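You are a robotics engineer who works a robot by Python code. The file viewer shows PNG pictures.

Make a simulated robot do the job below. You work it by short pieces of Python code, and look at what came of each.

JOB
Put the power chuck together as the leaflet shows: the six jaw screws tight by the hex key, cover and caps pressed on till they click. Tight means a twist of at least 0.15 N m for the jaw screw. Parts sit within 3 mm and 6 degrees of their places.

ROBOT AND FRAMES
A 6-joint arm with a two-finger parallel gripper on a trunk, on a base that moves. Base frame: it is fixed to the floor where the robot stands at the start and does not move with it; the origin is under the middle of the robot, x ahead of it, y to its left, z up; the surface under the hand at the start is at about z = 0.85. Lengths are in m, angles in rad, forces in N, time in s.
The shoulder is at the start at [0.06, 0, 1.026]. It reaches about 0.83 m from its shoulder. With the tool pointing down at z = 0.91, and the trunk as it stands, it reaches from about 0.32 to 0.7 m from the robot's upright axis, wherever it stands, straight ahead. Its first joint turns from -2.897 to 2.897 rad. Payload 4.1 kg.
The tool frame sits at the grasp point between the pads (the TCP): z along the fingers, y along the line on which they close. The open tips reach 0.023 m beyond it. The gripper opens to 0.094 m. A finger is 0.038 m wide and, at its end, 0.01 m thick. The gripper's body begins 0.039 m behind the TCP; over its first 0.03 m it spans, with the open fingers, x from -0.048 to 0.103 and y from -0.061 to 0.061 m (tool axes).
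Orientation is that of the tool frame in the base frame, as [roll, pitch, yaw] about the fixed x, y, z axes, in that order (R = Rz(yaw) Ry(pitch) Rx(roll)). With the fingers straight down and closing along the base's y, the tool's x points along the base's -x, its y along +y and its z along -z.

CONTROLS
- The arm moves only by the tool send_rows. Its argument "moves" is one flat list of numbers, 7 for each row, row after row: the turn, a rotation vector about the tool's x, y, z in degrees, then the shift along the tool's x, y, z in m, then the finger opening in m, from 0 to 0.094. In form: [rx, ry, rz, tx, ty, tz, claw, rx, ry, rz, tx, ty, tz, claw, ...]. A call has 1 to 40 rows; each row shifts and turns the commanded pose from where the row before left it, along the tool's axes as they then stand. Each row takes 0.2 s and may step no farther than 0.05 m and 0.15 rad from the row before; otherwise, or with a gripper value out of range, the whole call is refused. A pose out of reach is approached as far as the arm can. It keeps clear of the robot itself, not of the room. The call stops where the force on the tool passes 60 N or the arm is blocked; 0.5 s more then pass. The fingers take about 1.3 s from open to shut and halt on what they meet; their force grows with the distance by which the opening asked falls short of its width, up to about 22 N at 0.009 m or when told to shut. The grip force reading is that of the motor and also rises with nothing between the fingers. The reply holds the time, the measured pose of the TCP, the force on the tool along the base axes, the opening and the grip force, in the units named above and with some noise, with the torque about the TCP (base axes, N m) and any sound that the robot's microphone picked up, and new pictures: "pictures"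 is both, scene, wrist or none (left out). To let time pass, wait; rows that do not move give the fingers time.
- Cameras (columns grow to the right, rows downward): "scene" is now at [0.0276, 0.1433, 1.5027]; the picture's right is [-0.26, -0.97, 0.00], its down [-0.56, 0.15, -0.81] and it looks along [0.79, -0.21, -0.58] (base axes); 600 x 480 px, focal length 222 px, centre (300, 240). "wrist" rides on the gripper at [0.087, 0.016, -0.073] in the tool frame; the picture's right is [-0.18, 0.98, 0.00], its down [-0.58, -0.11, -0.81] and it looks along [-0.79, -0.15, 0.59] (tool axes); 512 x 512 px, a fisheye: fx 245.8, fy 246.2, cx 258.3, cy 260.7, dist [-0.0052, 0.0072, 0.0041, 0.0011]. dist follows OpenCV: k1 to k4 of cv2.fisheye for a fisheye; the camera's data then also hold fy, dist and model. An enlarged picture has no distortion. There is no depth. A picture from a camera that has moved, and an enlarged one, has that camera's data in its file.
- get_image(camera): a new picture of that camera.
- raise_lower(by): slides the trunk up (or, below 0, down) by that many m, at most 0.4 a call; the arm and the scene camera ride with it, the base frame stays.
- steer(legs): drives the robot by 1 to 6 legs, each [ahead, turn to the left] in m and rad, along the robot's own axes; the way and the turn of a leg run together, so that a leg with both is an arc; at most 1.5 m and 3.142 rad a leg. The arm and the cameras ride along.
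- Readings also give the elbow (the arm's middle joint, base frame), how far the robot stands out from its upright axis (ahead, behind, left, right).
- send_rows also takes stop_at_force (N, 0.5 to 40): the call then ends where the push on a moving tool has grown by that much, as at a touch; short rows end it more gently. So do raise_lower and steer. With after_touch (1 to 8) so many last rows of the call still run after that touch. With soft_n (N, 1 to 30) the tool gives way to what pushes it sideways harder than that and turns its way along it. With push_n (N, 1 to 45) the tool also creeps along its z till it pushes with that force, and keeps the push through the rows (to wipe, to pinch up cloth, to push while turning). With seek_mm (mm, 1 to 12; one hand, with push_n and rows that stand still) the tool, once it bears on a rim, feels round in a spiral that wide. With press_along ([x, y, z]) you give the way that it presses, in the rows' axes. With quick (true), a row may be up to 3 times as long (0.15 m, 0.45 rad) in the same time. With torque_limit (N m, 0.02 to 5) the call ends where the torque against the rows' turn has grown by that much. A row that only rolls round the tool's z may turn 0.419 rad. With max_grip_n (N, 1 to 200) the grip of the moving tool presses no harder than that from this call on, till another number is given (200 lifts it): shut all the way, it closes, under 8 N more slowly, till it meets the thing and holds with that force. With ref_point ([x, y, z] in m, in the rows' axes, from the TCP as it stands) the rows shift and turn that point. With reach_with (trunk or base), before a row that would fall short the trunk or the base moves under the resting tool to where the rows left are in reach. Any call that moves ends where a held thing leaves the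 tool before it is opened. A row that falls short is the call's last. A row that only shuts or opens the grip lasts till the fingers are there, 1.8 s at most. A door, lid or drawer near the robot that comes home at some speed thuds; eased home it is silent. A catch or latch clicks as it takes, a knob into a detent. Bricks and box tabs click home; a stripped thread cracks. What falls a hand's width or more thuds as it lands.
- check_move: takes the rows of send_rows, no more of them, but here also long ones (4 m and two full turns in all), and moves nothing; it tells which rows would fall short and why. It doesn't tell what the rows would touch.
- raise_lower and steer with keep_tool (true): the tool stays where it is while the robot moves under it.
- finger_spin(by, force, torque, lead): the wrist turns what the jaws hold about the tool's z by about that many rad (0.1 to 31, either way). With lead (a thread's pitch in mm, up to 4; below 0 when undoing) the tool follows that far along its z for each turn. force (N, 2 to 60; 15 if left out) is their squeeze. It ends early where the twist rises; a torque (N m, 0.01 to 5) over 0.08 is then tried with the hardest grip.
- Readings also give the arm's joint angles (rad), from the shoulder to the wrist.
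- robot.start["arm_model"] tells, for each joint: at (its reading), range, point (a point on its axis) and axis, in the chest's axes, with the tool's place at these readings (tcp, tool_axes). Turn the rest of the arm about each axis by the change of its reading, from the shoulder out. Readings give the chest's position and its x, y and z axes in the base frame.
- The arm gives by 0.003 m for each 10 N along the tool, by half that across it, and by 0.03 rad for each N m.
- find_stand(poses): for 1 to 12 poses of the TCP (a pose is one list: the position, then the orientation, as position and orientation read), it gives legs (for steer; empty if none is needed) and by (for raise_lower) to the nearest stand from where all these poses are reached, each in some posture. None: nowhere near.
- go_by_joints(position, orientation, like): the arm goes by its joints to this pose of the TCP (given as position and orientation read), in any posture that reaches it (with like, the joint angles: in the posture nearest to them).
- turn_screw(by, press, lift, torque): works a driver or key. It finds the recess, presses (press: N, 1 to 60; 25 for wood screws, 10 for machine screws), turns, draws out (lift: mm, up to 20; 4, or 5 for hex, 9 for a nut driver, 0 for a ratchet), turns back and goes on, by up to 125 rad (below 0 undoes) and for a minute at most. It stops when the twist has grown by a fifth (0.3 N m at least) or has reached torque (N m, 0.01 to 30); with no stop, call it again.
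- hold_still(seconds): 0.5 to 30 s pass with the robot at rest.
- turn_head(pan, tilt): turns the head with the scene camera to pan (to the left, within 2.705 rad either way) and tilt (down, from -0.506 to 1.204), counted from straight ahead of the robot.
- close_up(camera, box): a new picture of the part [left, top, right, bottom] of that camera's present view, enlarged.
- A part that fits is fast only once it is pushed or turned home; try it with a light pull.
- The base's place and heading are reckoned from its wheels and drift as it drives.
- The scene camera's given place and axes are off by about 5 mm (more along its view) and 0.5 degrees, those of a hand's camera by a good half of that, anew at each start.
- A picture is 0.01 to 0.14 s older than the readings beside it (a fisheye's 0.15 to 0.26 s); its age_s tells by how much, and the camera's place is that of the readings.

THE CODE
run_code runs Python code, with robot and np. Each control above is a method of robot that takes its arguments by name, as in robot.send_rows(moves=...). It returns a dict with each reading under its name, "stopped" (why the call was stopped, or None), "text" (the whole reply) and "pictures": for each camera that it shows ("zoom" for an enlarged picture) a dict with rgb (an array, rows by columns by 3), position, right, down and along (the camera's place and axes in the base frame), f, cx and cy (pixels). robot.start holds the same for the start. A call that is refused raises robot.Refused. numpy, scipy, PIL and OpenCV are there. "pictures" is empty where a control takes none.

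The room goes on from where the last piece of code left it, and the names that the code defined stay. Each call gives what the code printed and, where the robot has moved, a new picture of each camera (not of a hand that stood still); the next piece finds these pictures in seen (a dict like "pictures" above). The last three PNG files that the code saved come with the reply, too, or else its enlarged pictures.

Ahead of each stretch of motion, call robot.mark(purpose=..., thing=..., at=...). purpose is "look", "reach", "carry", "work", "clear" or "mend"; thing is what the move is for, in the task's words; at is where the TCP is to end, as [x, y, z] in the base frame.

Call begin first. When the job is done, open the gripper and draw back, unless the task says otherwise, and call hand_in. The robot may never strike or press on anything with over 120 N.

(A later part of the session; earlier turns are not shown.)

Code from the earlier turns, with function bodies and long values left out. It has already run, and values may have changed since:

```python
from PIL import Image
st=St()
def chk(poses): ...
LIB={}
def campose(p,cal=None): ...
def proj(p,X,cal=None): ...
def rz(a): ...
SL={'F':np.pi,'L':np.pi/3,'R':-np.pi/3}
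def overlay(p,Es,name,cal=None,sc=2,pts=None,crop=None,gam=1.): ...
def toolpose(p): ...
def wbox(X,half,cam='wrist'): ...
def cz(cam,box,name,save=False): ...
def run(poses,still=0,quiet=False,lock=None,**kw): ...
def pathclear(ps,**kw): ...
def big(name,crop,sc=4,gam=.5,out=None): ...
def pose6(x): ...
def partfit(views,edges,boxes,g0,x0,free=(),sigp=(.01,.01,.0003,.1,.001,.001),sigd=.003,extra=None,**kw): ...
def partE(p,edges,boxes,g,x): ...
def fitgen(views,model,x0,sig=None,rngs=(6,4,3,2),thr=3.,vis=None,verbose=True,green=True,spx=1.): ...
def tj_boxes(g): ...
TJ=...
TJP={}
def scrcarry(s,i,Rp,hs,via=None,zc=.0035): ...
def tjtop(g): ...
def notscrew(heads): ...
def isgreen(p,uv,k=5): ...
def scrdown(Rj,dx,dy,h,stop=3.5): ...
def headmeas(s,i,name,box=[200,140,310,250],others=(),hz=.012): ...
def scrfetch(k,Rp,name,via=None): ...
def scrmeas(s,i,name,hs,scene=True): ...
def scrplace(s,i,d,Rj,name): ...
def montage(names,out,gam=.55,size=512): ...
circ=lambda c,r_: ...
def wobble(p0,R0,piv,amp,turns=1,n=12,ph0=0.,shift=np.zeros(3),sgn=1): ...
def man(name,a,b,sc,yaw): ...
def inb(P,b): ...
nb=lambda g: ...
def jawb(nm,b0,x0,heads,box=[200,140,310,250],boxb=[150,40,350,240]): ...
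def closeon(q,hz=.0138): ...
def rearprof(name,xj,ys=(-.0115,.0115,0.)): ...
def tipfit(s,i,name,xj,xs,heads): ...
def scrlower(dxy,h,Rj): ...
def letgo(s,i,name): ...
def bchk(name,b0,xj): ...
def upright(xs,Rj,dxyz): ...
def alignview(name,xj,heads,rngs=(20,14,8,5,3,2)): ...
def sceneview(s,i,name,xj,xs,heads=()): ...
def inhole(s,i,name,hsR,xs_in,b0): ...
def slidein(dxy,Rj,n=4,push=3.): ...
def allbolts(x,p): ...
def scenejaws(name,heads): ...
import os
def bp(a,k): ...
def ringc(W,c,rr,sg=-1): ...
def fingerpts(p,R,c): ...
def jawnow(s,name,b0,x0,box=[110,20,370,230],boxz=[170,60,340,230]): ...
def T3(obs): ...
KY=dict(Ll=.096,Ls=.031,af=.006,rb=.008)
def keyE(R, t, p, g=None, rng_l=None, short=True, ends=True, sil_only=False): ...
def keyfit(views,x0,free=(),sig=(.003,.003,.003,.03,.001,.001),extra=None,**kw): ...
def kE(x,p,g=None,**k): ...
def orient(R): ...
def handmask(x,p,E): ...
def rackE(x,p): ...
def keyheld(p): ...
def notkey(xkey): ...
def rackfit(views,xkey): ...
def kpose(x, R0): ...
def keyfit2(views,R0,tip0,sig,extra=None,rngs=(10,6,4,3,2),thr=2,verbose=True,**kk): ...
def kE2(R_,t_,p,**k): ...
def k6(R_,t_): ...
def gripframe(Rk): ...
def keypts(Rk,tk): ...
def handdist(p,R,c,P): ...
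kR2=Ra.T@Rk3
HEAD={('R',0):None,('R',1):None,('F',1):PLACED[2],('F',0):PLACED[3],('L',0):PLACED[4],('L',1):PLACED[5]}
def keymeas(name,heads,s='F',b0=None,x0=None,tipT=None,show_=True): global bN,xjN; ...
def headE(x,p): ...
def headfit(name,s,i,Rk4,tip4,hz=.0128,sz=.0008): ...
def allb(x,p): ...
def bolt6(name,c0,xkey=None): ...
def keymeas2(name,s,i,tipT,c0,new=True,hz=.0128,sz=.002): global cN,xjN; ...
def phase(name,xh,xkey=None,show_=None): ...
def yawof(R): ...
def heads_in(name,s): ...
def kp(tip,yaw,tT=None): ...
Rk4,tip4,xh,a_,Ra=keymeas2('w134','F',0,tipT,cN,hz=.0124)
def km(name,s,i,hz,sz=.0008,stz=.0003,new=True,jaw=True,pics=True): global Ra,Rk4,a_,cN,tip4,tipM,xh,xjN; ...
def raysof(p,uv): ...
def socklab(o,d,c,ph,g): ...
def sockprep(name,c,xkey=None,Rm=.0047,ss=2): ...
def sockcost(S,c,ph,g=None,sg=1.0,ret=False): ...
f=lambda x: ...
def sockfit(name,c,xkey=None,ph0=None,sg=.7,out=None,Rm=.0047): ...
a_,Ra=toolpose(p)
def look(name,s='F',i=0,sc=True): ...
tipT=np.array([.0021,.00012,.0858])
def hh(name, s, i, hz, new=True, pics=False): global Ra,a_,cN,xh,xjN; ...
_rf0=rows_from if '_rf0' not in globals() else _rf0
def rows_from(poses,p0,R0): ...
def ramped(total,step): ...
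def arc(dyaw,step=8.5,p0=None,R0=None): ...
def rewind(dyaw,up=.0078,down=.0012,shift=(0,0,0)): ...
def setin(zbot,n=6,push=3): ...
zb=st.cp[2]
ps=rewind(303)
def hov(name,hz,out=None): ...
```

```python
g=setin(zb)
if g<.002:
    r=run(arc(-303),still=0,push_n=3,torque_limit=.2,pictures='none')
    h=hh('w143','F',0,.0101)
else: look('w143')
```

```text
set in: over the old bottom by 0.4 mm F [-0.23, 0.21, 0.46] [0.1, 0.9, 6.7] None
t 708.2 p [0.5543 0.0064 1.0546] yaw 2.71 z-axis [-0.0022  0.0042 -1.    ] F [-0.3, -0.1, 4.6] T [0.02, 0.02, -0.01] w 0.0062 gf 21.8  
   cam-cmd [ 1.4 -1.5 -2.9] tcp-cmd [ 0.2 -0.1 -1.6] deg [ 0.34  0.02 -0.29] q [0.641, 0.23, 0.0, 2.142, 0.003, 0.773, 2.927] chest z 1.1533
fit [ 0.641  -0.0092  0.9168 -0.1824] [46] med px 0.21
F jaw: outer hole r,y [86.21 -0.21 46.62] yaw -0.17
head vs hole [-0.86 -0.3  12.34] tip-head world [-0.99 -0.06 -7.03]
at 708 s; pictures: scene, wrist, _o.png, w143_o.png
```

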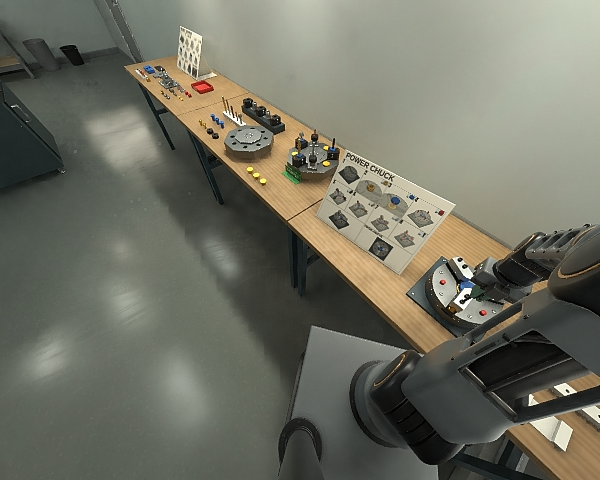

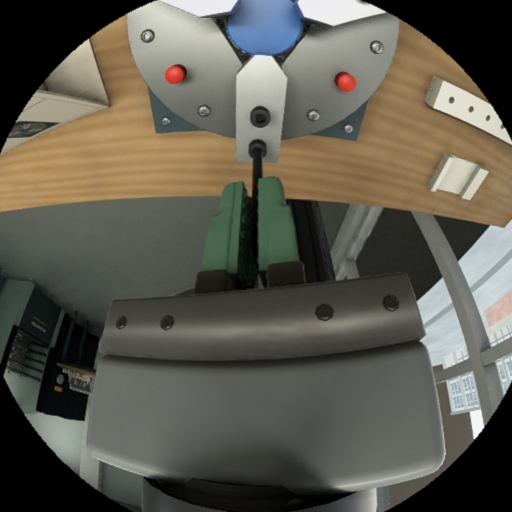

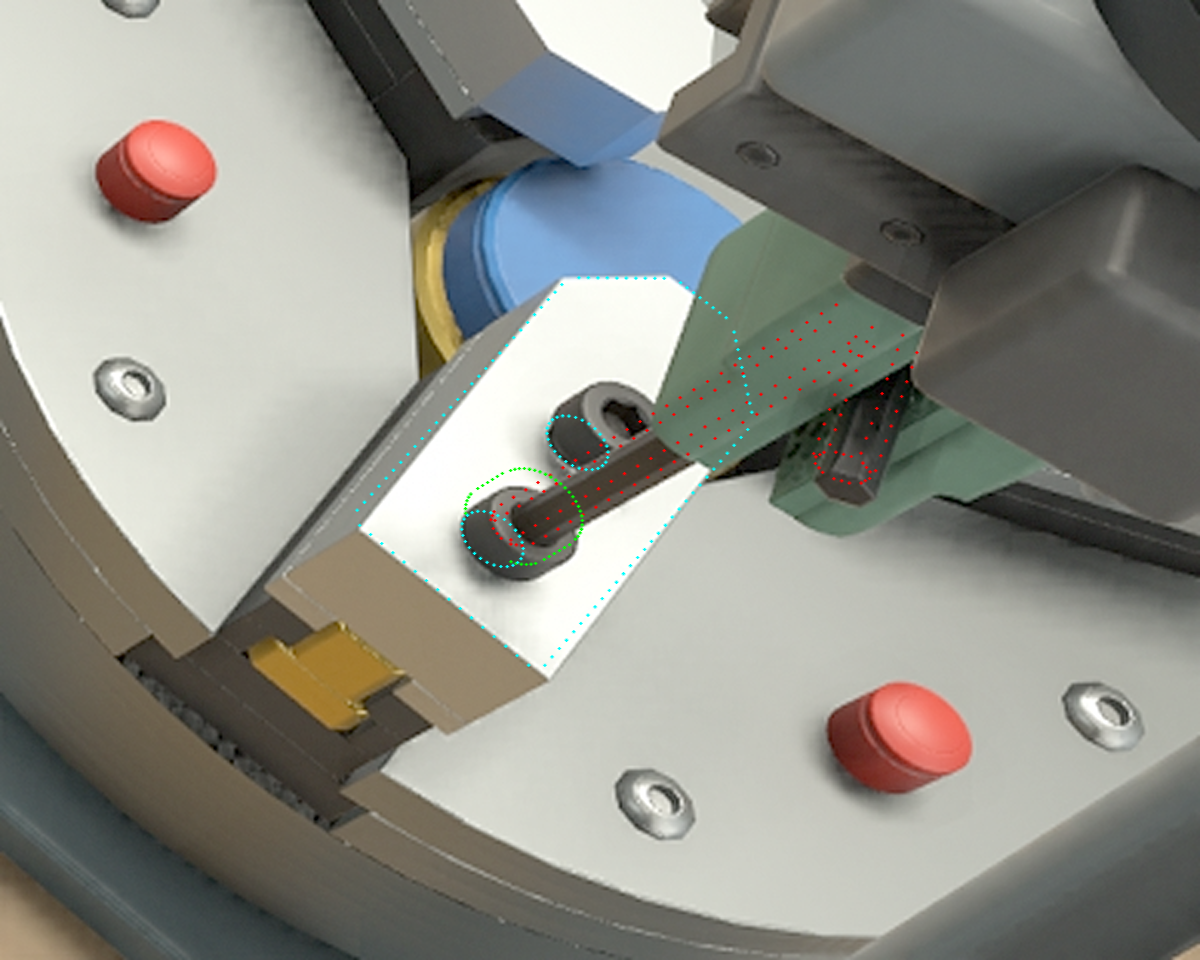

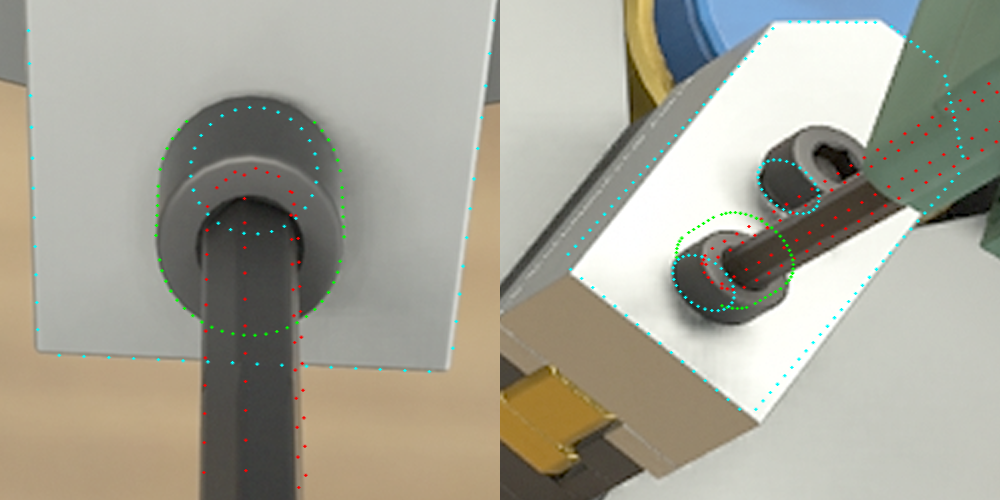

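```python
cN=np.array([.6430,-.0067,.9185,-.146])
def cycle(back=303,turn=-303,step=8.5,still=2,lim=.2,shift=(0,0,0)):
    zb=st.cp[2]
    r=run(rewind(back,up=.0085,down=.0015,shift=shift),still=0,pictures='none',quiet=True)
    if r['stopped']: print('STOP',r['stopped']);return None
    g=setin(zb)
    if g>.0022: return None
    return run(arc(turn,step),still=still,push_n=3,torque_limit=lim,pictures='none')
r=cycle()
if r: h=hh('w144','F',0,.0092)
else: look('w144')
```

```text
set in: over the old bottom by 5.1 mm F [-0.33, 0.07, 3.34] [-0.6, 0.6, 2.5] None
at 714 s; pictures: scene, wrist, w144_w.png, w144_s.png
```

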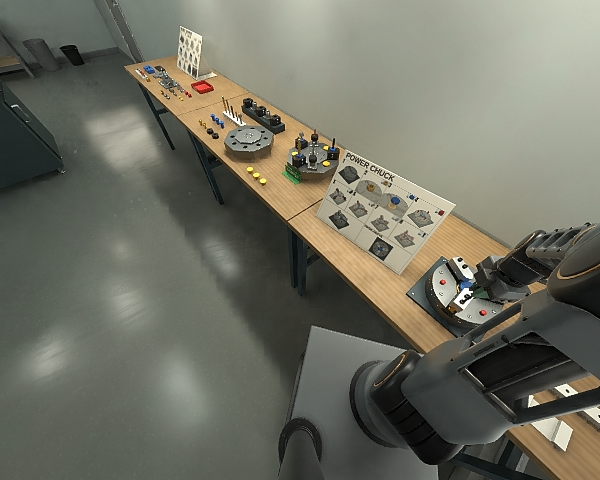

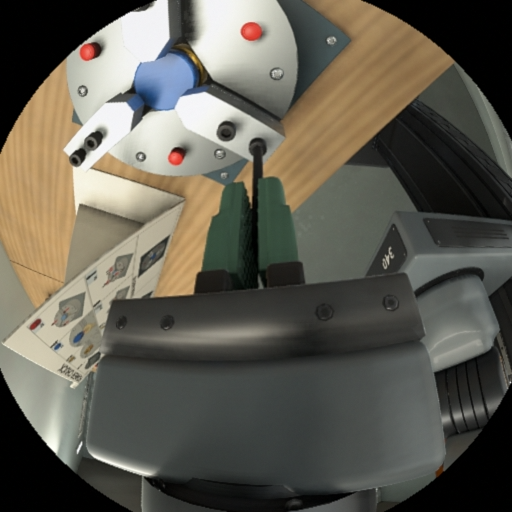

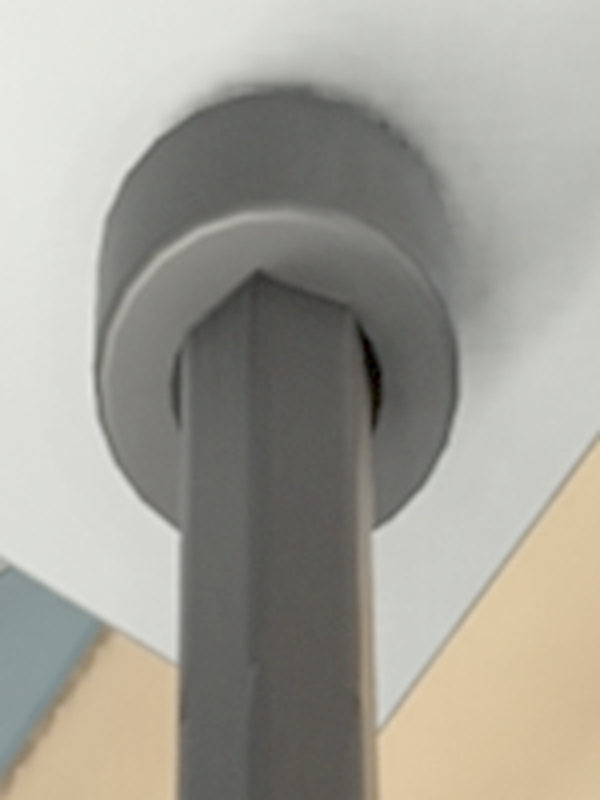

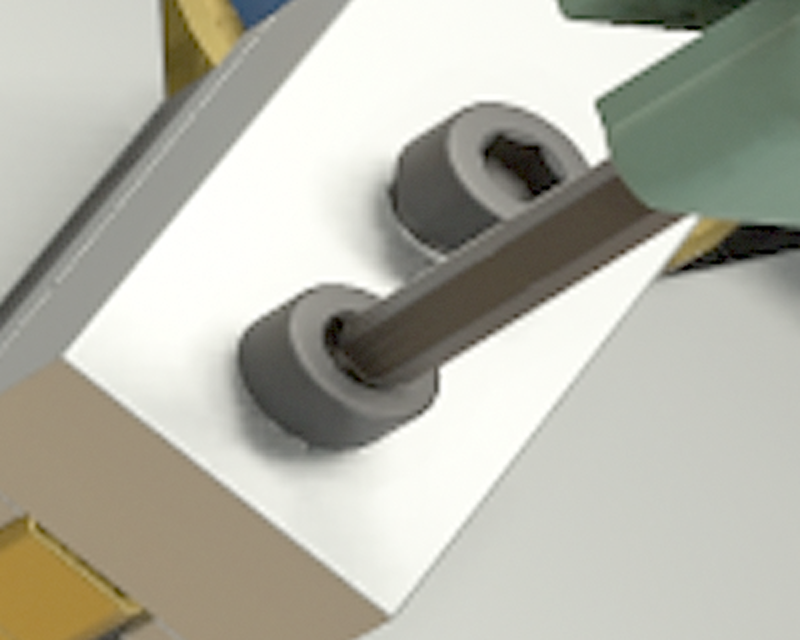

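```python
def rel2(name,hz=.001,shz=.0015,ends=False,verbose=True,pic=None):
    p=LIB[name];a,R=toolpose(p);tip=a+R@tipT;Rk=R@kR2;xk=k6(Rk,tip-Rk[:,1]*KY['Ll']);nk=notkey(xk)
    c0=fitgen([name],headE,tip-[0,0,hz],sig=(.002,.002,.00005),rngs=(14,10,6,4,2),thr=1.5,vis=nk,verbose=False)
    ray=campose(p)[0]-c0;ray/=ray[2]
    q=LIB[name+'z'];cs=c0.copy()
    for rn in ((50,35,20),(14,8,4)):
        t_=tip+cs-c0;cs=fitgen([name+'z'],headE,cs,sig=(.004,.004,.0002),rngs=rn,thr=1.5,vis=notkey(k6(Rk,t_-Rk[:,1]*KY['Ll'])),verbose=False)
    o=campose(q)[0];v=cs-o;lat=np.cross(v,[0,0,1.]);lat/=np.linalg.norm(lat);t0=tip+cs-c0
    mdl=lambda x,p:keyE(Rk,t0+lat*x[0]-Rk[:,1]*KY['Ll'],p,KY,rng_l=(.070,.083),short=False,ends=False,sil_only=True)
    x=fitgen([name+'z'],mdl,[0.],sig=(.002,),rngs=(14,8,4),thr=1.5,vis=lambda x,p,E:(E[:,6]>0)&~isgreen(p,proj(p,E[:,:3])),verbose=False)
    # head slides along the wrist ray by u (up): tip-head changes by -ray*u
    k=-(ray@lat);u=k*x[0]/.00008**2/(k*k/.00008**2+1/shz**2);d=tip-c0-ray*u
    if verbose: print(name,'wrist only',np.round((tip-c0)*1e3,2),'scene lateral %.2f k %.2f'%(x[0]*1e3,k),'-> tip-head',np.round(d*1e3,2),'tool',np.round(d@R*1e3,2)[:2])
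    if pic:
        ims=[]
        for n,E,c in ((name,[kE2(Rk,tip-Rk[:,1]*KY['Ll'],p),headE(c0,p)],c0),(name+'z',[kE2(Rk,cs+d-Rk[:,1]*KY['Ll'],q),headE(cs,q)],cs)):
            w=LIB[n];sc=3 if n==name else 2;overlay(w,E,'/tmp/_o',sc=sc,gam=.6);im=np.array(Image.open('/tmp/_o.png'));u_,v_=(proj(w,c)[0]*sc).astype(int)
            u_=np.clip(u_,220,im.shape[1]-220);v_=np.clip(v_,220,im.shape[0]-220);ims.append(im[v_-220:v_+220,u_-220:u_+220])
        os.remove('/tmp/_o.png');Image.fromarray(np.hstack(ims)).save(pic+'.png')
    return d,c0+ray*u
import os
rel2('w138',.0027,pic='c1');rel2('w139',-.0046);rel2('w140',-.0046);d,c=rel2('w144',0.,pic='c2')
for n in ('w136','w137'):
    p=LIB[n];a,R=toolpose(p);tip=a+R@tipT;Rk=R@kR2;c0=fitgen([n],headE,tip+[0,0,.0003],sig=(.002,.002,.00005),rngs=(14,10,6,4,2),thr=1.5,vis=notkey(k6(Rk,tip-Rk[:,1]*KY['Ll'])),verbose=False);print(n,(tip-c0)@R*1e3)
```

```text
w138 wrist only [-0.47 -0.59  2.7 ] scene lateral -0.48 k -0.36 -> tip-head [-0.73  0.03  1.39] tool [-0.43  0.61]
w139 wrist only [-0.1  -0.35 -4.6 ] scene lateral -0.58 k -0.38 -> tip-head [-0.43  0.4  -6.11] tool [-0.54  0.11]
w140 wrist only [-0.2  -0.12 -4.61] scene lateral -0.13 k 0.13 -> tip-head [-0.58  0.16 -3.73] tool [ 0.6  -0.13]
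w144 wrist only [ 0.43 -1.09 -0.  ] scene lateral -0.40 k -0.35 -> tip-head [ 0.17 -0.56 -1.13] tool [0.55 0.19]
w136 [0.2237 0.2213 0.3013]
w137 [0.1312 0.2141 0.3065]
at 714 s; pictures: c1.png, c2.png
```

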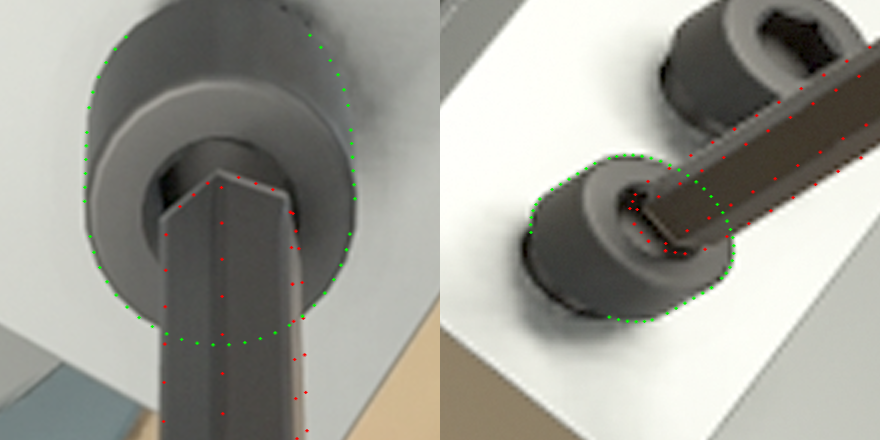

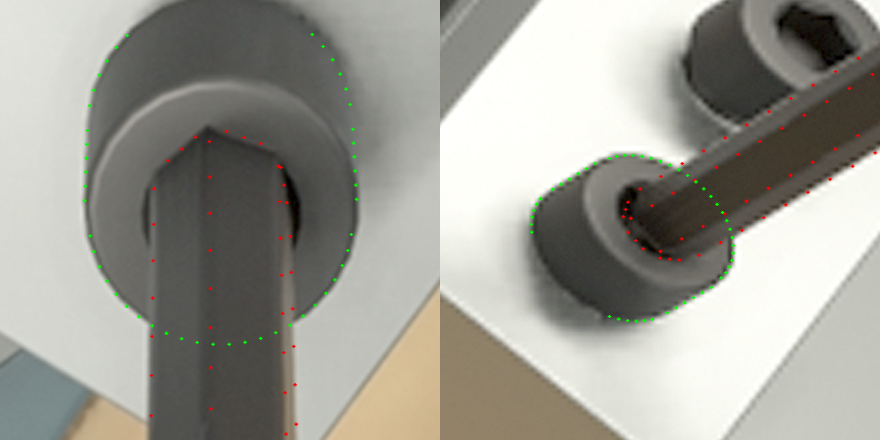

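```python
TB=np.array([.00018,.00022,0]);SB={'b':-.00048}
def rel2(name,hz=.001,shz=.0015,verbose=True,pic=None,new=True,s='F',i=0):
    if new: cz('wrist',[215,105,300,190],name);cz('scene',wbox(HEAD[(s,i)]+[0,0,.003],12,'scene'),name+'z')
    p=LIB[name];a,R=toolpose(p);tip=a+R@tipT;Rk=R@kR2;xk=k6(Rk,tip-Rk[:,1]*KY['Ll']);nk=notkey(xk)
    c0=fitgen([name],headE,tip-[0,0,hz],sig=(.002,.002,.00005),rngs=(14,10,6,4,2),thr=1.5,vis=nk,verbose=False)
    ray=campose(p)[0]-c0;ray/=ray[2]
    q=LIB[name+'z'];cs=c0.copy()
    for rn in ((50,35,20),(14,8,4)):
        t_=tip+cs-c0;cs=fitgen([name+'z'],headE,cs,sig=(.004,.004,.0002),rngs=rn,thr=1.5,vis=notkey(k6(Rk,t_-Rk[:,1]*KY['Ll'])),verbose=False)
    o=campose(q)[0];v=cs-o;lat=np.cross(v,[0,0,1.]);lat/=np.linalg.norm(lat);t0=tip+cs-c0
    mdl=lambda x,p:keyE(Rk,t0+lat*x[0]-Rk[:,1]*KY['Ll'],p,KY,rng_l=(.070,.083),short=False,ends=False,sil_only=True)
    x=fitgen([name+'z'],mdl,[SB['b']],sig=(.002,),rngs=(14,8,4),thr=1.5,vis=lambda x,p,E:(E[:,6]>0)&~isgreen(p,proj(p,E[:,:3])),verbose=False);SB['last']=x[0]
    k=-(ray@lat);u=k*(x[0]-SB['b'])/.0001**2/(k*k/.0001**2+1/shz**2);d=tip-c0-ray*u-R@TB
    if verbose: print(name,'wrist only',np.round((tip-c0-R@TB)*1e3,2),'scene lateral %.2f k %.2f'%(x[0]*1e3,k),'-> tip-head',np.round(d*1e3,2),'tool',np.round(d@R*1e3,2)[:2])
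    if pic:
        ims=[]
        for n,E,c in ((name,[headE(c0,p)],c0),(name+'z',[headE(cs,q)],cs)):
            w=LIB[n];sc=3 if n==name else 2;overlay(w,E,'/tmp/_o',sc=sc,gam=.55);im=np.array(Image.open('/tmp/_o.png'));u_,v_=(proj(w,c)[0]*sc).astype(int)
            u_=np.clip(u_,220,im.shape[1]-220);v_=np.clip(v_,220,im.shape[0]-220);ims.append(im[v_-220:v_+220,u_-220:u_+220])
        os.remove('/tmp/_o.png');Image.fromarray(np.hstack(ims)).save(name+'_r.png')
    return d,c0+ray*u
d,c=rel2('w144',0.,shz=.0001,new=False)
ZB=st.cp[2]-.0046
OFF=np.r_[-d[:2],0]
robot.mark(purpose='work',thing='hex key into the front outer jaw screw',at=[float(v) for v in st.cp+OFF-[0,0,.0046]])
r=run([(st.cp+[0,0,.0015],st.cR,0.),(st.cp+OFF+[0,0,.002],st.cR,0.)],still=3,pictures='none')
d,c=rel2('w145',.0008,pic=True)
```

```text
w144 wrist only [ 0.5  -0.82 -0.  ] scene lateral -0.41 k -0.35 -> tip-head [ 0.5  -0.83  0.02] tool [0.97 0.08]
t 715.0 p [0.5535 0.0088 1.0617] yaw 305.89 z-axis [-0.0001  0.0007 -1.    ] F [0.2, -0.6, -0.9] T [0.0, -0.02, 0.02] w 0.0062 gf 21.8  
   > mean force: [-0.22, 0.06, -0.46]
   cam-cmd [ 1.   0.4 -1.6] tcp-cmd [ 0.5 -0.  -1.7] deg [ 0.07 -0.07 -0.12] q [0.634, 0.213, 0.0, 2.143, 0.0, 0.787, -2.354] chest z 1.1533
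w145 wrist only [-0.69  0.57  0.8 ] scene lateral -0.17 k -0.34 -> tip-head [-0.5   0.16  1.67] tool [-0.43  0.31]
at 715 s; pictures: scene, wrist, w145_r.png
```

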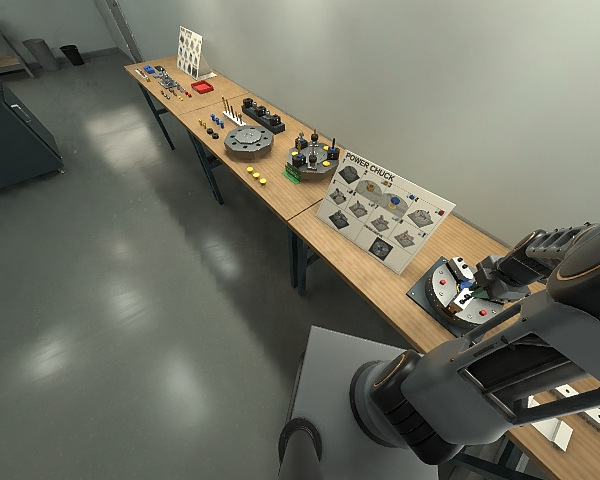

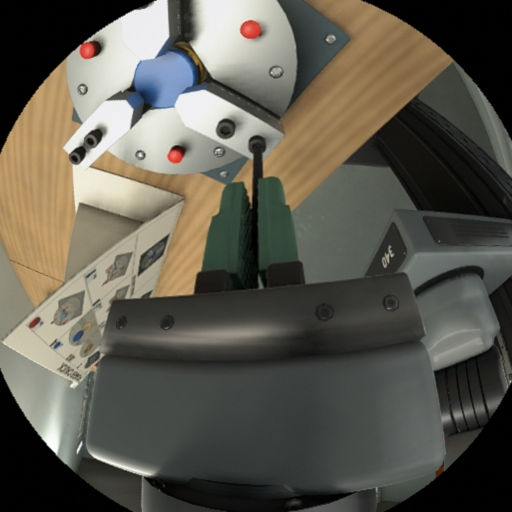

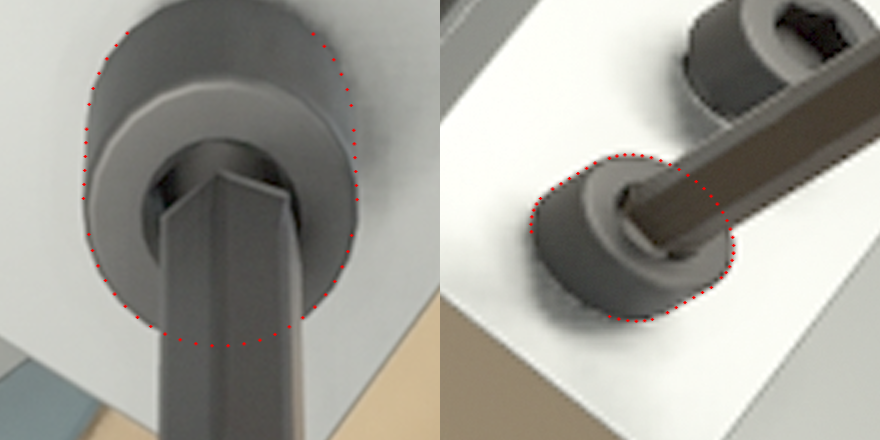

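```python
def setin(zbot,d=(0,0,0),n=6,push=3):
    r=run([(st.cp+np.array(d)-[0,0,.001],st.cR,0.)],still=n,push_n=push,pictures='none',quiet=True)
    gap=st.cp[2]-zbot;print('set in: over the old bottom by %.1f mm'%(gap*1e3),'F',r.get('mean force'),r['contact_force'],r['stopped']);return gap
def stroke(turn,step=8.5,undo=(0,0,0),lim=.2,still=2,push=3):
    ps=arc(turn,step);n=len(ps);ps=[(p-np.array(undo)*min(1,(k+1)/min(n,8)),R,c) for k,(p,R,c) in enumerate(ps)]
    return run(ps,still=still,push_n=push,torque_limit=lim,pictures='none')
dd=np.array([.00015,-.00015,0]);OFF+=dd
g=setin(ZB,dd)
robot.mark(purpose='work',thing='front outer jaw screw, turned in by the hex key',at=[float(v) for v in arc(-303)[-1][0]])
if g<.0022:
    rel2('w146',-.0046,shz=.0001)
    r=stroke(-303,undo=OFF*.5)
    h=hh('w147','F',0,.0092)
else: rel2('w146',0,shz=.0001,pic=True)
```

```text
set in: over the old bottom by -0.5 mm F [0.43, -0.2, 0.29] [1.4, 0.1, 3.1] None
w146 wrist only [-0.08  0.02 -4.6 ] scene lateral -0.43 k -0.36 -> tip-head [-0.08  0.02 -4.59] tool [-0.06  0.06]
t 724.6 p [0.5533 0.0059 1.0533] yaw 2.79 z-axis [ 0.0036  0.0015 -1.    ] F [0.3, -0.3, 3.7] T [0.06, 0.04, 0.04] w 0.0062 gf 21.9  
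   > mean force: [0.64, 0.55, 2.47]
   cam-cmd [ 0.2 -0.4 -1.8] tcp-cmd [ 0.3 -1.  -0.9] deg [ 0.11 -0.28 -0.22] q [0.641, 0.227, 0.0, 2.152, 0.002, 0.761, 2.927] chest z 1.1533
fit [ 0.6427 -0.0066  0.9189 -0.1505] [46] med px 0.34
F jaw: outer hole r,y [87.17  0.28 44.56] yaw 0.27
head vs hole [0.7  0.13 9.03] tip-head world [-0.03 -0.24 -5.06]
at 725 s; pictures: scene, wrist, _o.png, w147_o.png
```

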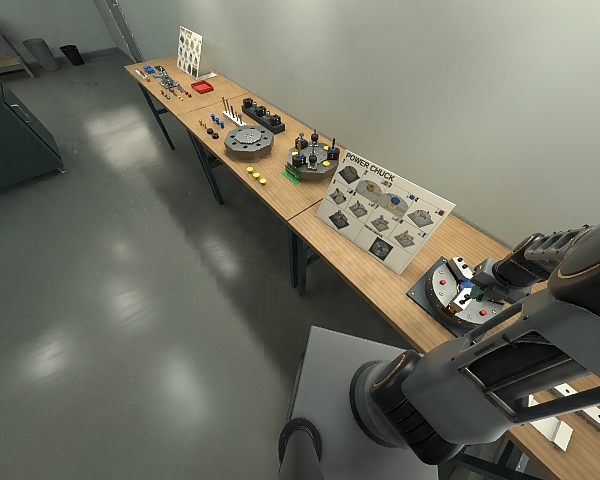

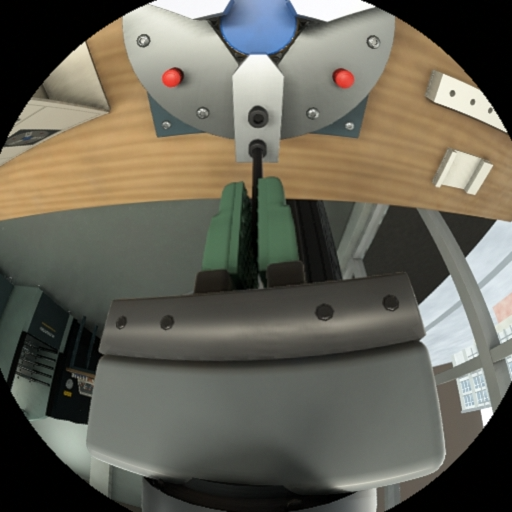

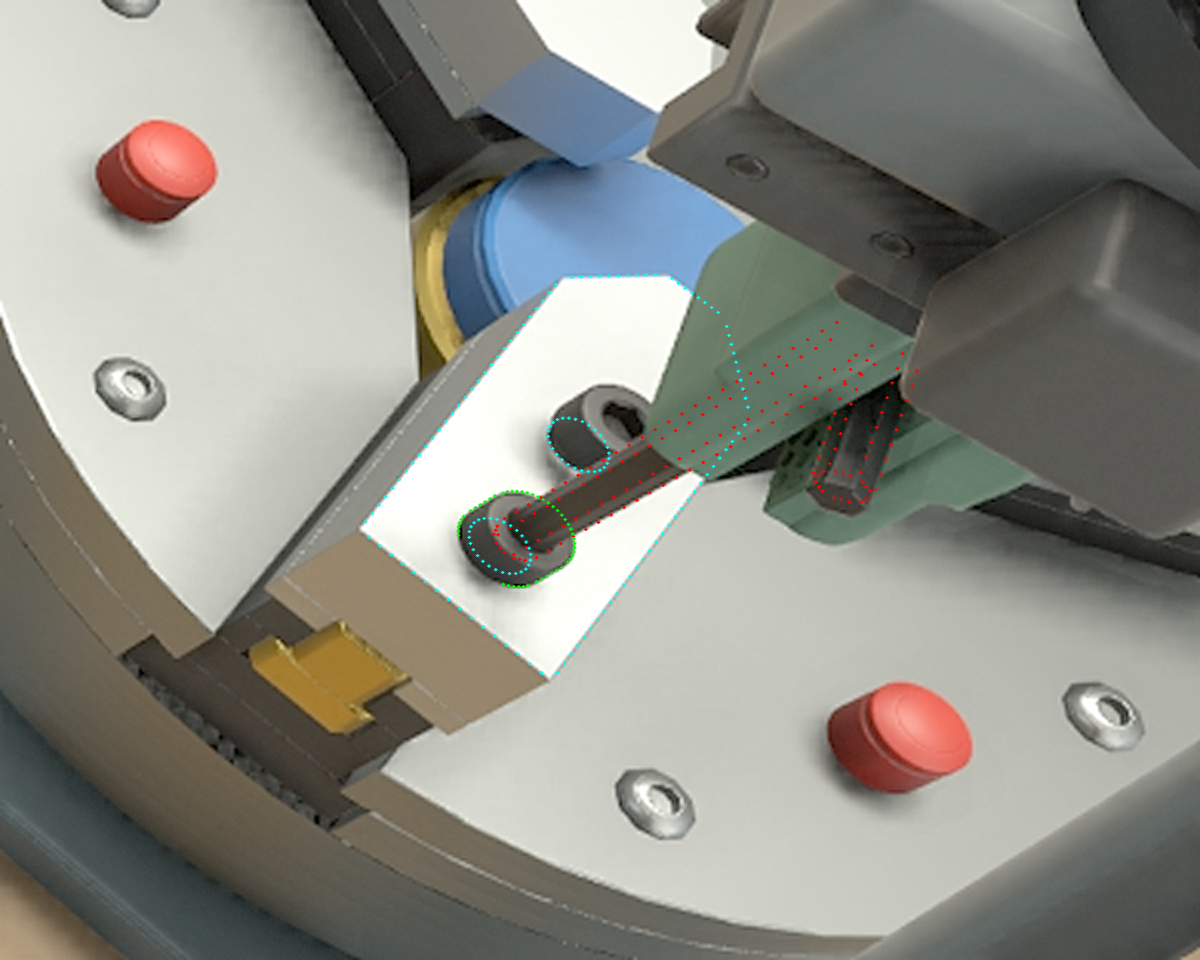

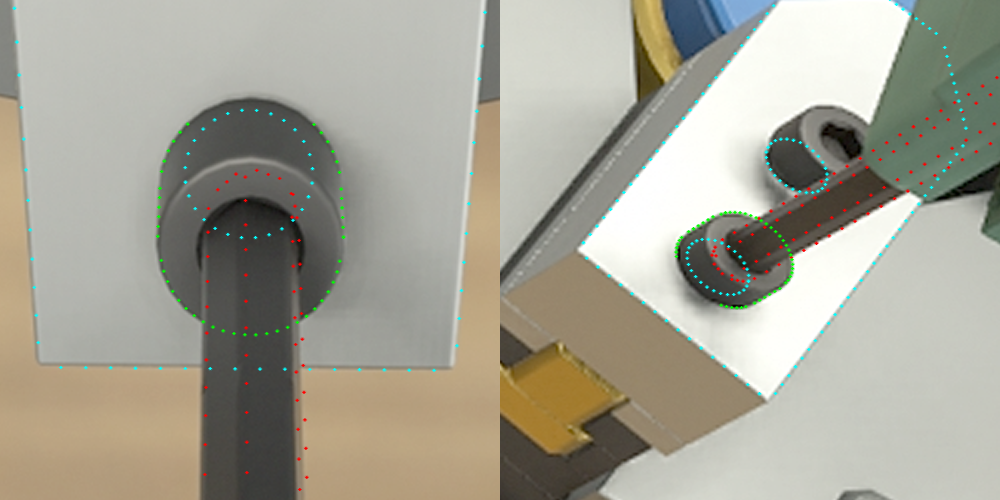

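```python
NP=[148]
def nm():
    NP[0]+=1;return 'w%d'%NP[0]
def reenter(s,i,back=303,pre=(0,0,0),gain=.8):
    global OFF,ZB
    ZB=st.cp[2];OFF=np.array(pre,float)
    r=run(rewind(back,up=.0088,down=.0016,shift=pre),still=2,pictures='none',quiet=True)
    if r['stopped']: print('STOP',r['stopped']);return False
    d,c=rel2(nm(),.001,shz=.0006,s=s,i=i);dd=np.r_[-d[:2]*gain,0]
    if np.linalg.norm(dd)>.002: print('too far off');return False
    OFF=OFF+dd
    r=run([(st.cp+dd,st.cR,0.),(st.cp+dd-[0,0,.001],st.cR,0.)],still=5,push_n=3,pictures='none',quiet=True)
    gap=st.cp[2]-ZB;print('set in: over the old bottom by %.1f mm'%(gap*1e3),'F',r.get('mean force'),r['contact_force'],r['stopped'],'OFF',np.round(OFF*1e3,2))
    if gap>.0024: rel2(nm(),0,shz=.0001,s=s,i=i,pic=True);return False
    return True
if reenter('F',0,pre=(0,.0005,0)):
    r=stroke(-200,undo=OFF*.5,still=0,lim=.12)
    if not r['stopped']: r=stroke(-103,step=4,lim=.15,still=3)
    h=hh(nm(),'F',0,.0082)
```

```text
w149 wrist only [-0.02 -0.27  1.  ] scene lateral -0.17 k -0.34 -> tip-head [ 0.14 -0.6   1.72] tool [0.57 0.24]
set in: over the old bottom by -0.1 mm F [-0.14, -0.07, 0.26] [-0.4, 0.1, 1.8] None OFF [-0.11  0.98  0.  ]
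t 736.3 p [0.556  0.0049 1.0528] yaw 105.85 z-axis [-0.0044  0.0011 -1.    ] F [-0.6, 0.3, 3.4] T [0.02, 0.05, -0.02] w 0.0062 gf 21.8  
   cam-cmd [ 0.2  0.4 -0.6] tcp-cmd [ 0.7  1.8 -0.2] deg [ 0.1   0.19 -0.2 ] q [0.642, 0.239, 0.0, 2.136, 0.0, 0.77, 1.124] chest z 1.1533
t 742.5 p [0.5541 0.0055 1.0528] yaw 2.96 z-axis [ 0.0011  0.0021 -1.    ] F [0.0, 0.4, 0.0] T [0.01, -0.02, 0.0] w 0.0062 gf 21.8  
   > mean force: [0.12, 0.34, 2.79]
   cam-cmd [ 0.5 -1.1 -0.6] tcp-cmd [ 0.7 -1.7  0.5] deg [ 0.16 -0.12 -0.09] q [0.641, 0.23, 0.0, 2.149, 0.002, 0.761, 2.922] chest z 1.1533
fit [ 0.6424 -0.0068  0.9192 -0.1529] [44] med px 0.29
F jaw: outer hole r,y [87.28  0.38 44.64] yaw 0.26
head vs hole [-0.27  0.28  8.23] tip-head world [-0.05 -0.16 -5.13]
at 743 s; pictures: scene, wrist, _o.png, w150_o.png
```

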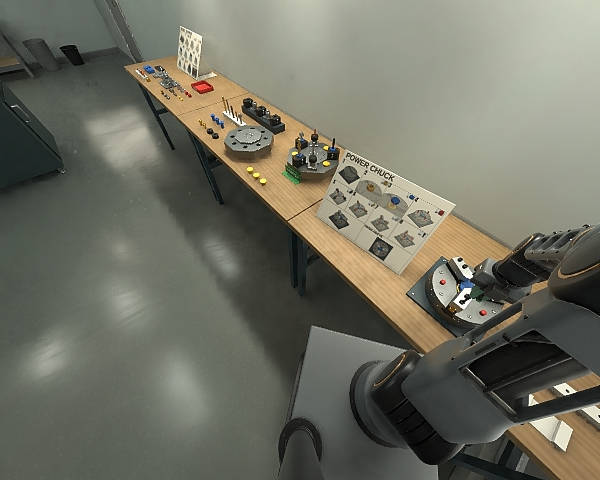

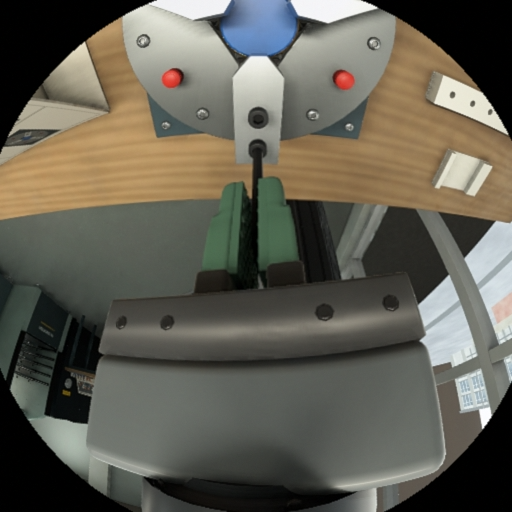

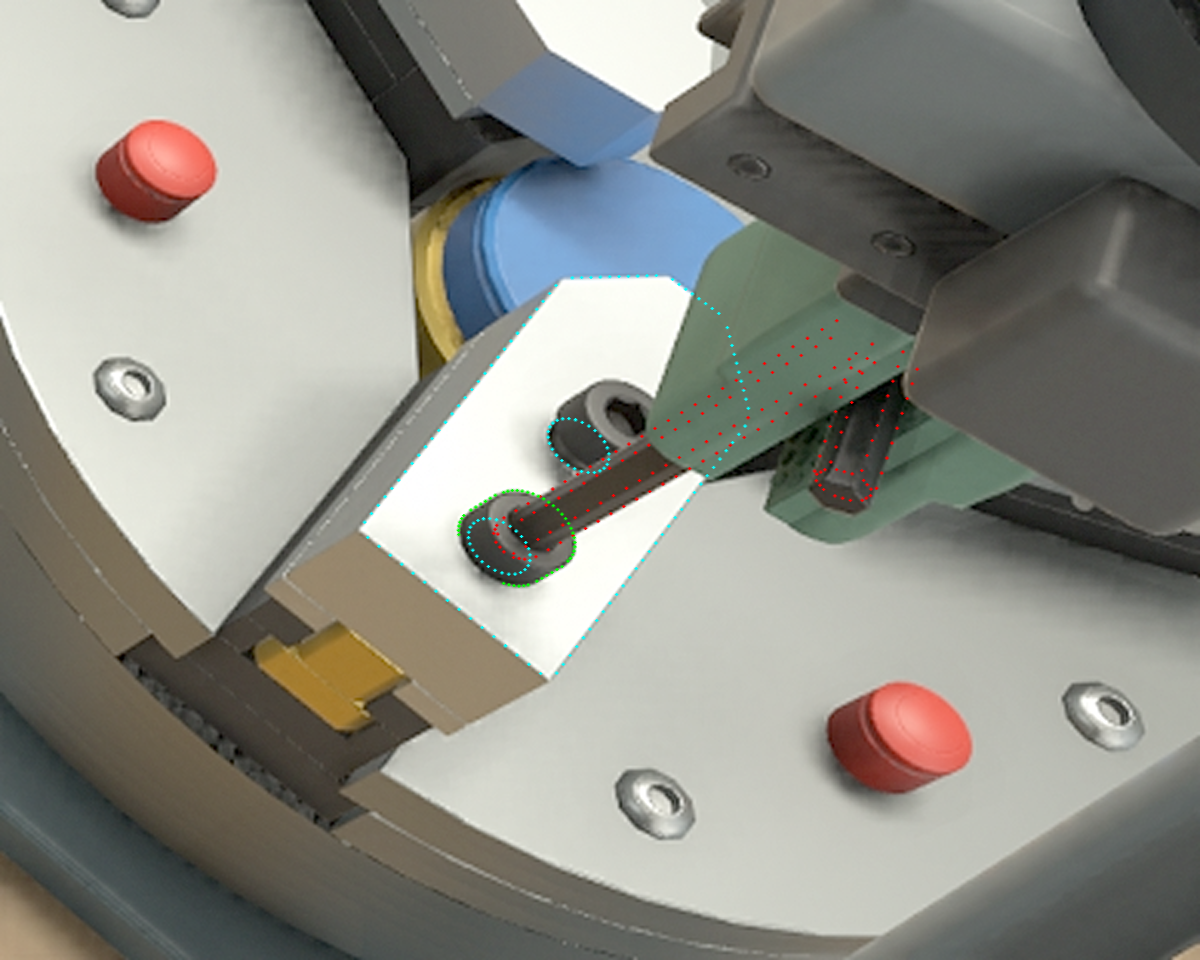

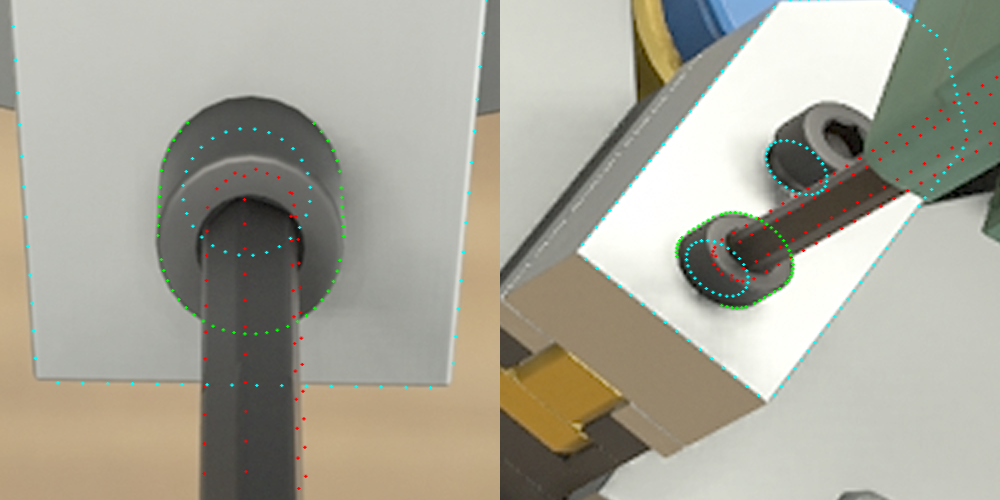

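```python
if reenter('F',0,pre=(0,.0008,0)):
    y0=yawof(st.cR)
    r=stroke(-150,step=4,undo=OFF*.7,still=0,lim=.2)
    if not r['stopped']: r=stroke(-150,step=4,lim=.2,still=0)
    print('turned',(y0-yawof(st.R))%360)
    r2=robot.hold_still(seconds=.5);print(r2['torque'],r2.get('mean force'),r2['gripper_width'],r2['gripper_force'])
    h=hh(nm(),'F',0,.0081)
```

```text
w151 wrist only [0.06 1.15 1.  ] scene lateral 0.17 k -0.34 -> tip-head [0.41 0.43 2.56] tool [-0.11 -0.58]
set in: over the old bottom by 1.1 mm F [0.17, -0.01, -0.13] [-0.4, 0.4, 3.3] None OFF [-0.33  0.45  0.  ]
t 759.8 p [0.5566 0.0068 1.0528] yaw 157.99 z-axis [ 0.0047 -0.0021 -1.    ] F [0.4, -0.3, -0.7] T [-0.02, 0.01, 0.09] w 0.0056 gf 22.1 STOP: stopped in row 39: the torque grew by the amount asked; the commanded pose is now the measured one
   cam-cmd [-1.1  0.5 -1. ] tcp-cmd [-0.6  3.2 -1.1] deg [-0.11 -0.34  1.99] q [0.639, 0.236, 0.0, 2.142, 0.0, 0.761, 0.218] chest z 1.1533
turned 148.0094426271785
[0.02, -0.08, 0.1] [-0.37, 0.36, 0.16] 0.0055 21.8
fit [ 0.6433 -0.0063  0.919  -0.1479] [72] med px 0.32
F jaw: outer hole r,y [87.53 -0.31 43.79] yaw -0.83
head vs hole [ 1.01 -0.44  9.  ] tip-head world [-0.7   0.04 -4.81]
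at 760 s; pictures: scene, wrist, _o.png, w152_o.png
```

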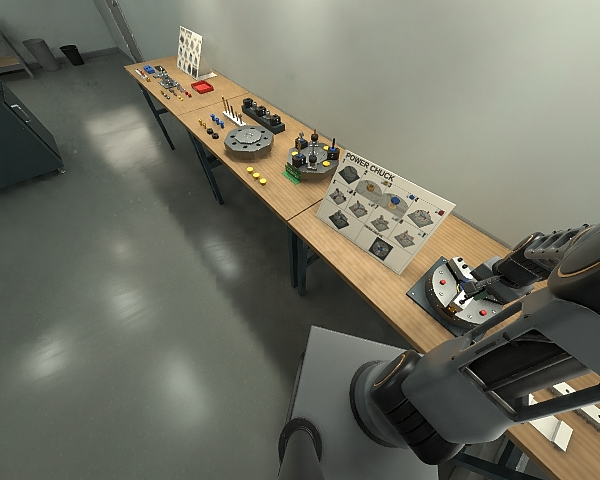

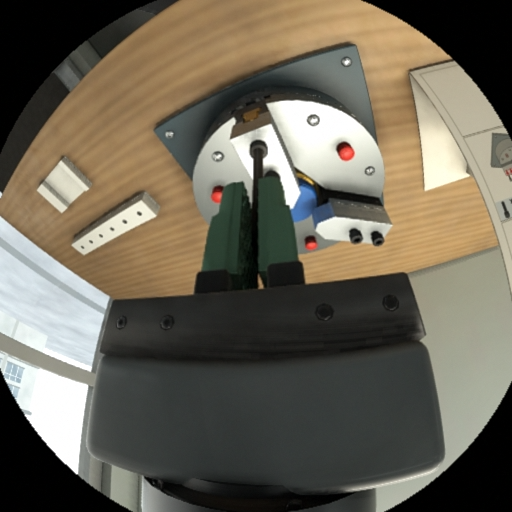

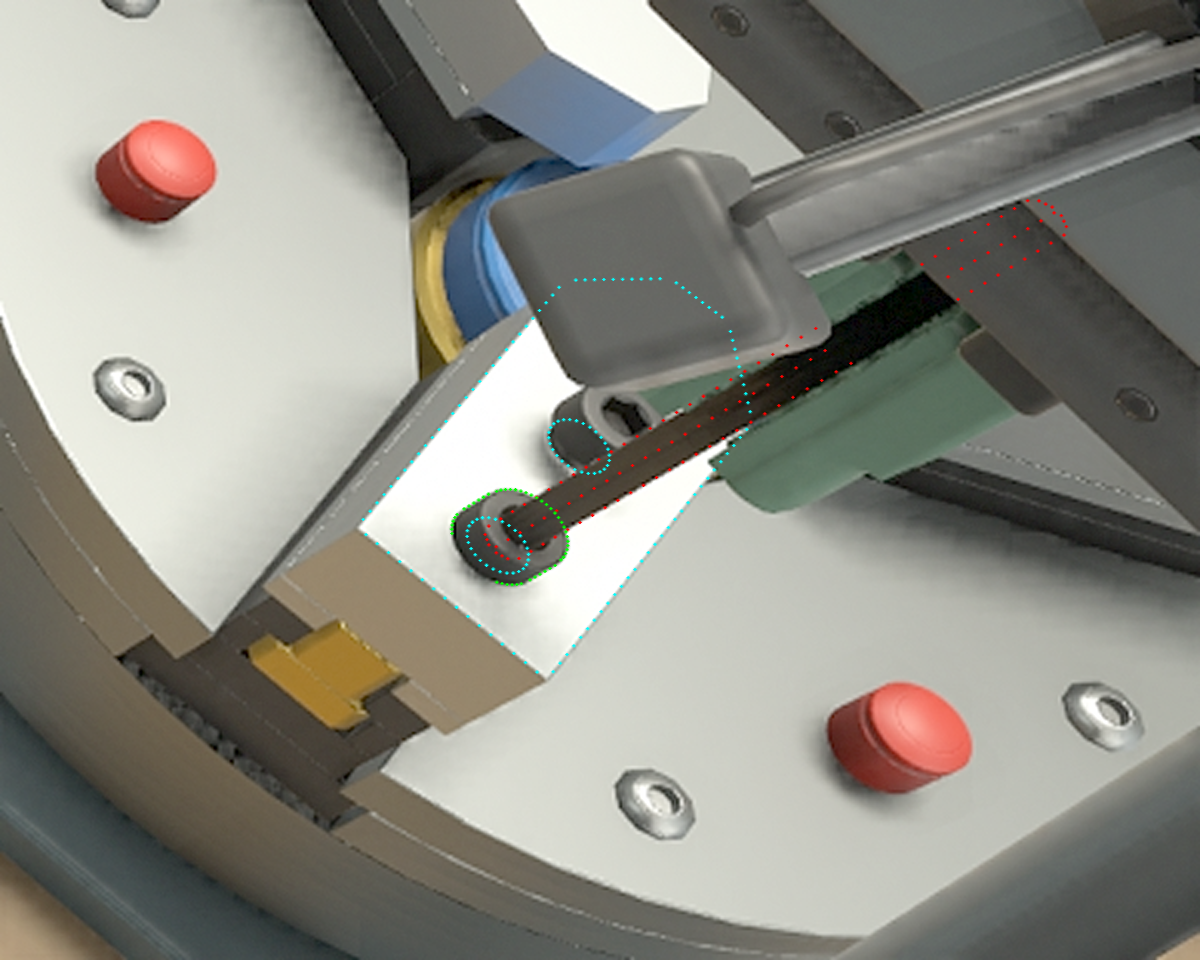

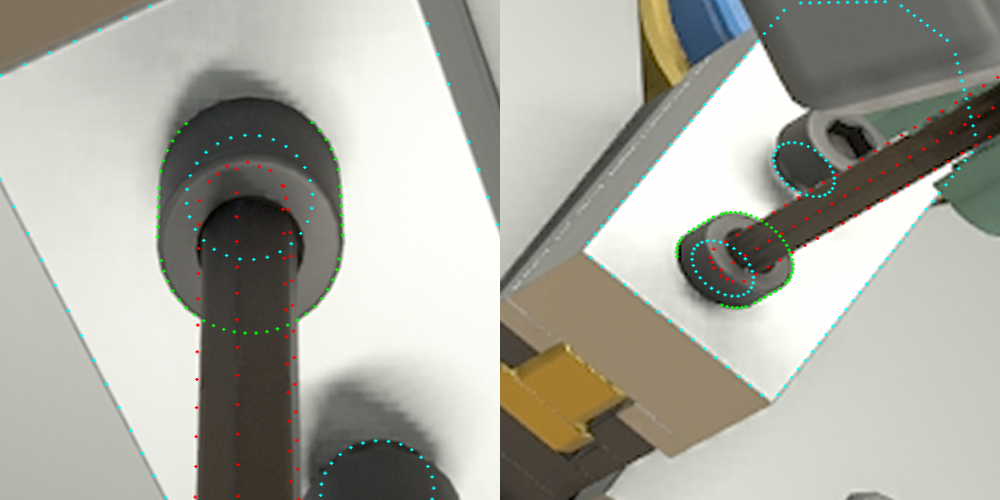

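```python
print(r['text'])
cz('wrist',[225,125,295,300],'w153');big('w153',[0,0,LIB['w153']['rgb'].shape[1],LIB['w153']['rgb'].shape[0]],sc=2,gam=.4,out='w153_k')
big('w152',[170,200,360,512],sc=3,gam=.35,out='c1');big('w140',[170,200,360,512],sc=3,gam=.35,out='c2')
a=np.array(Image.open('c1.png'));b=np.array(Image.open('c2.png'));Image.fromarray(np.hstack([a,b])).save('w152_cmp.png');os.remove('c1.png');os.remove('c2.png')
```

```text
t: 759.8
position: [0.5569, 0.0082, 1.0527]
orientation: [3.139, 0.005, 2.758]
contact_force: [0.4, -0.3, -0.7]
torque: [-0.02, 0.01, 0.09]
gripper_width: 0.0056
gripper_force: 22.1
joint angles: [0.639, 0.236, 0.0, 2.142, 0.0, 0.761, 0.218]
elbow: [0.2964, 0.0482, 1.4475]
joints allow a turn about the tool's z of: [2.793, -3.142]
trunk travel left (down, up): [-0.583, 0.007]
robot x, y, heading: [0.1406, 0.0408, 0.476]
stands out: [0.412, 0.263, 0.294, 0.275]
chest position: [0.1403, 0.039, 1.1533]
chest axes: [[0.8895, 0.457, 0.0], [-0.457, 0.8895, -0.0001], [-0.0001, 0.0001, 1.0]]
head pan, tilt: [0.248, 0.948]
stopped in row 39: the torque grew by the amount asked; the commanded pose is now the measured one
at 760 s; pictures: w153_k.png, w152_cmp.png
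```

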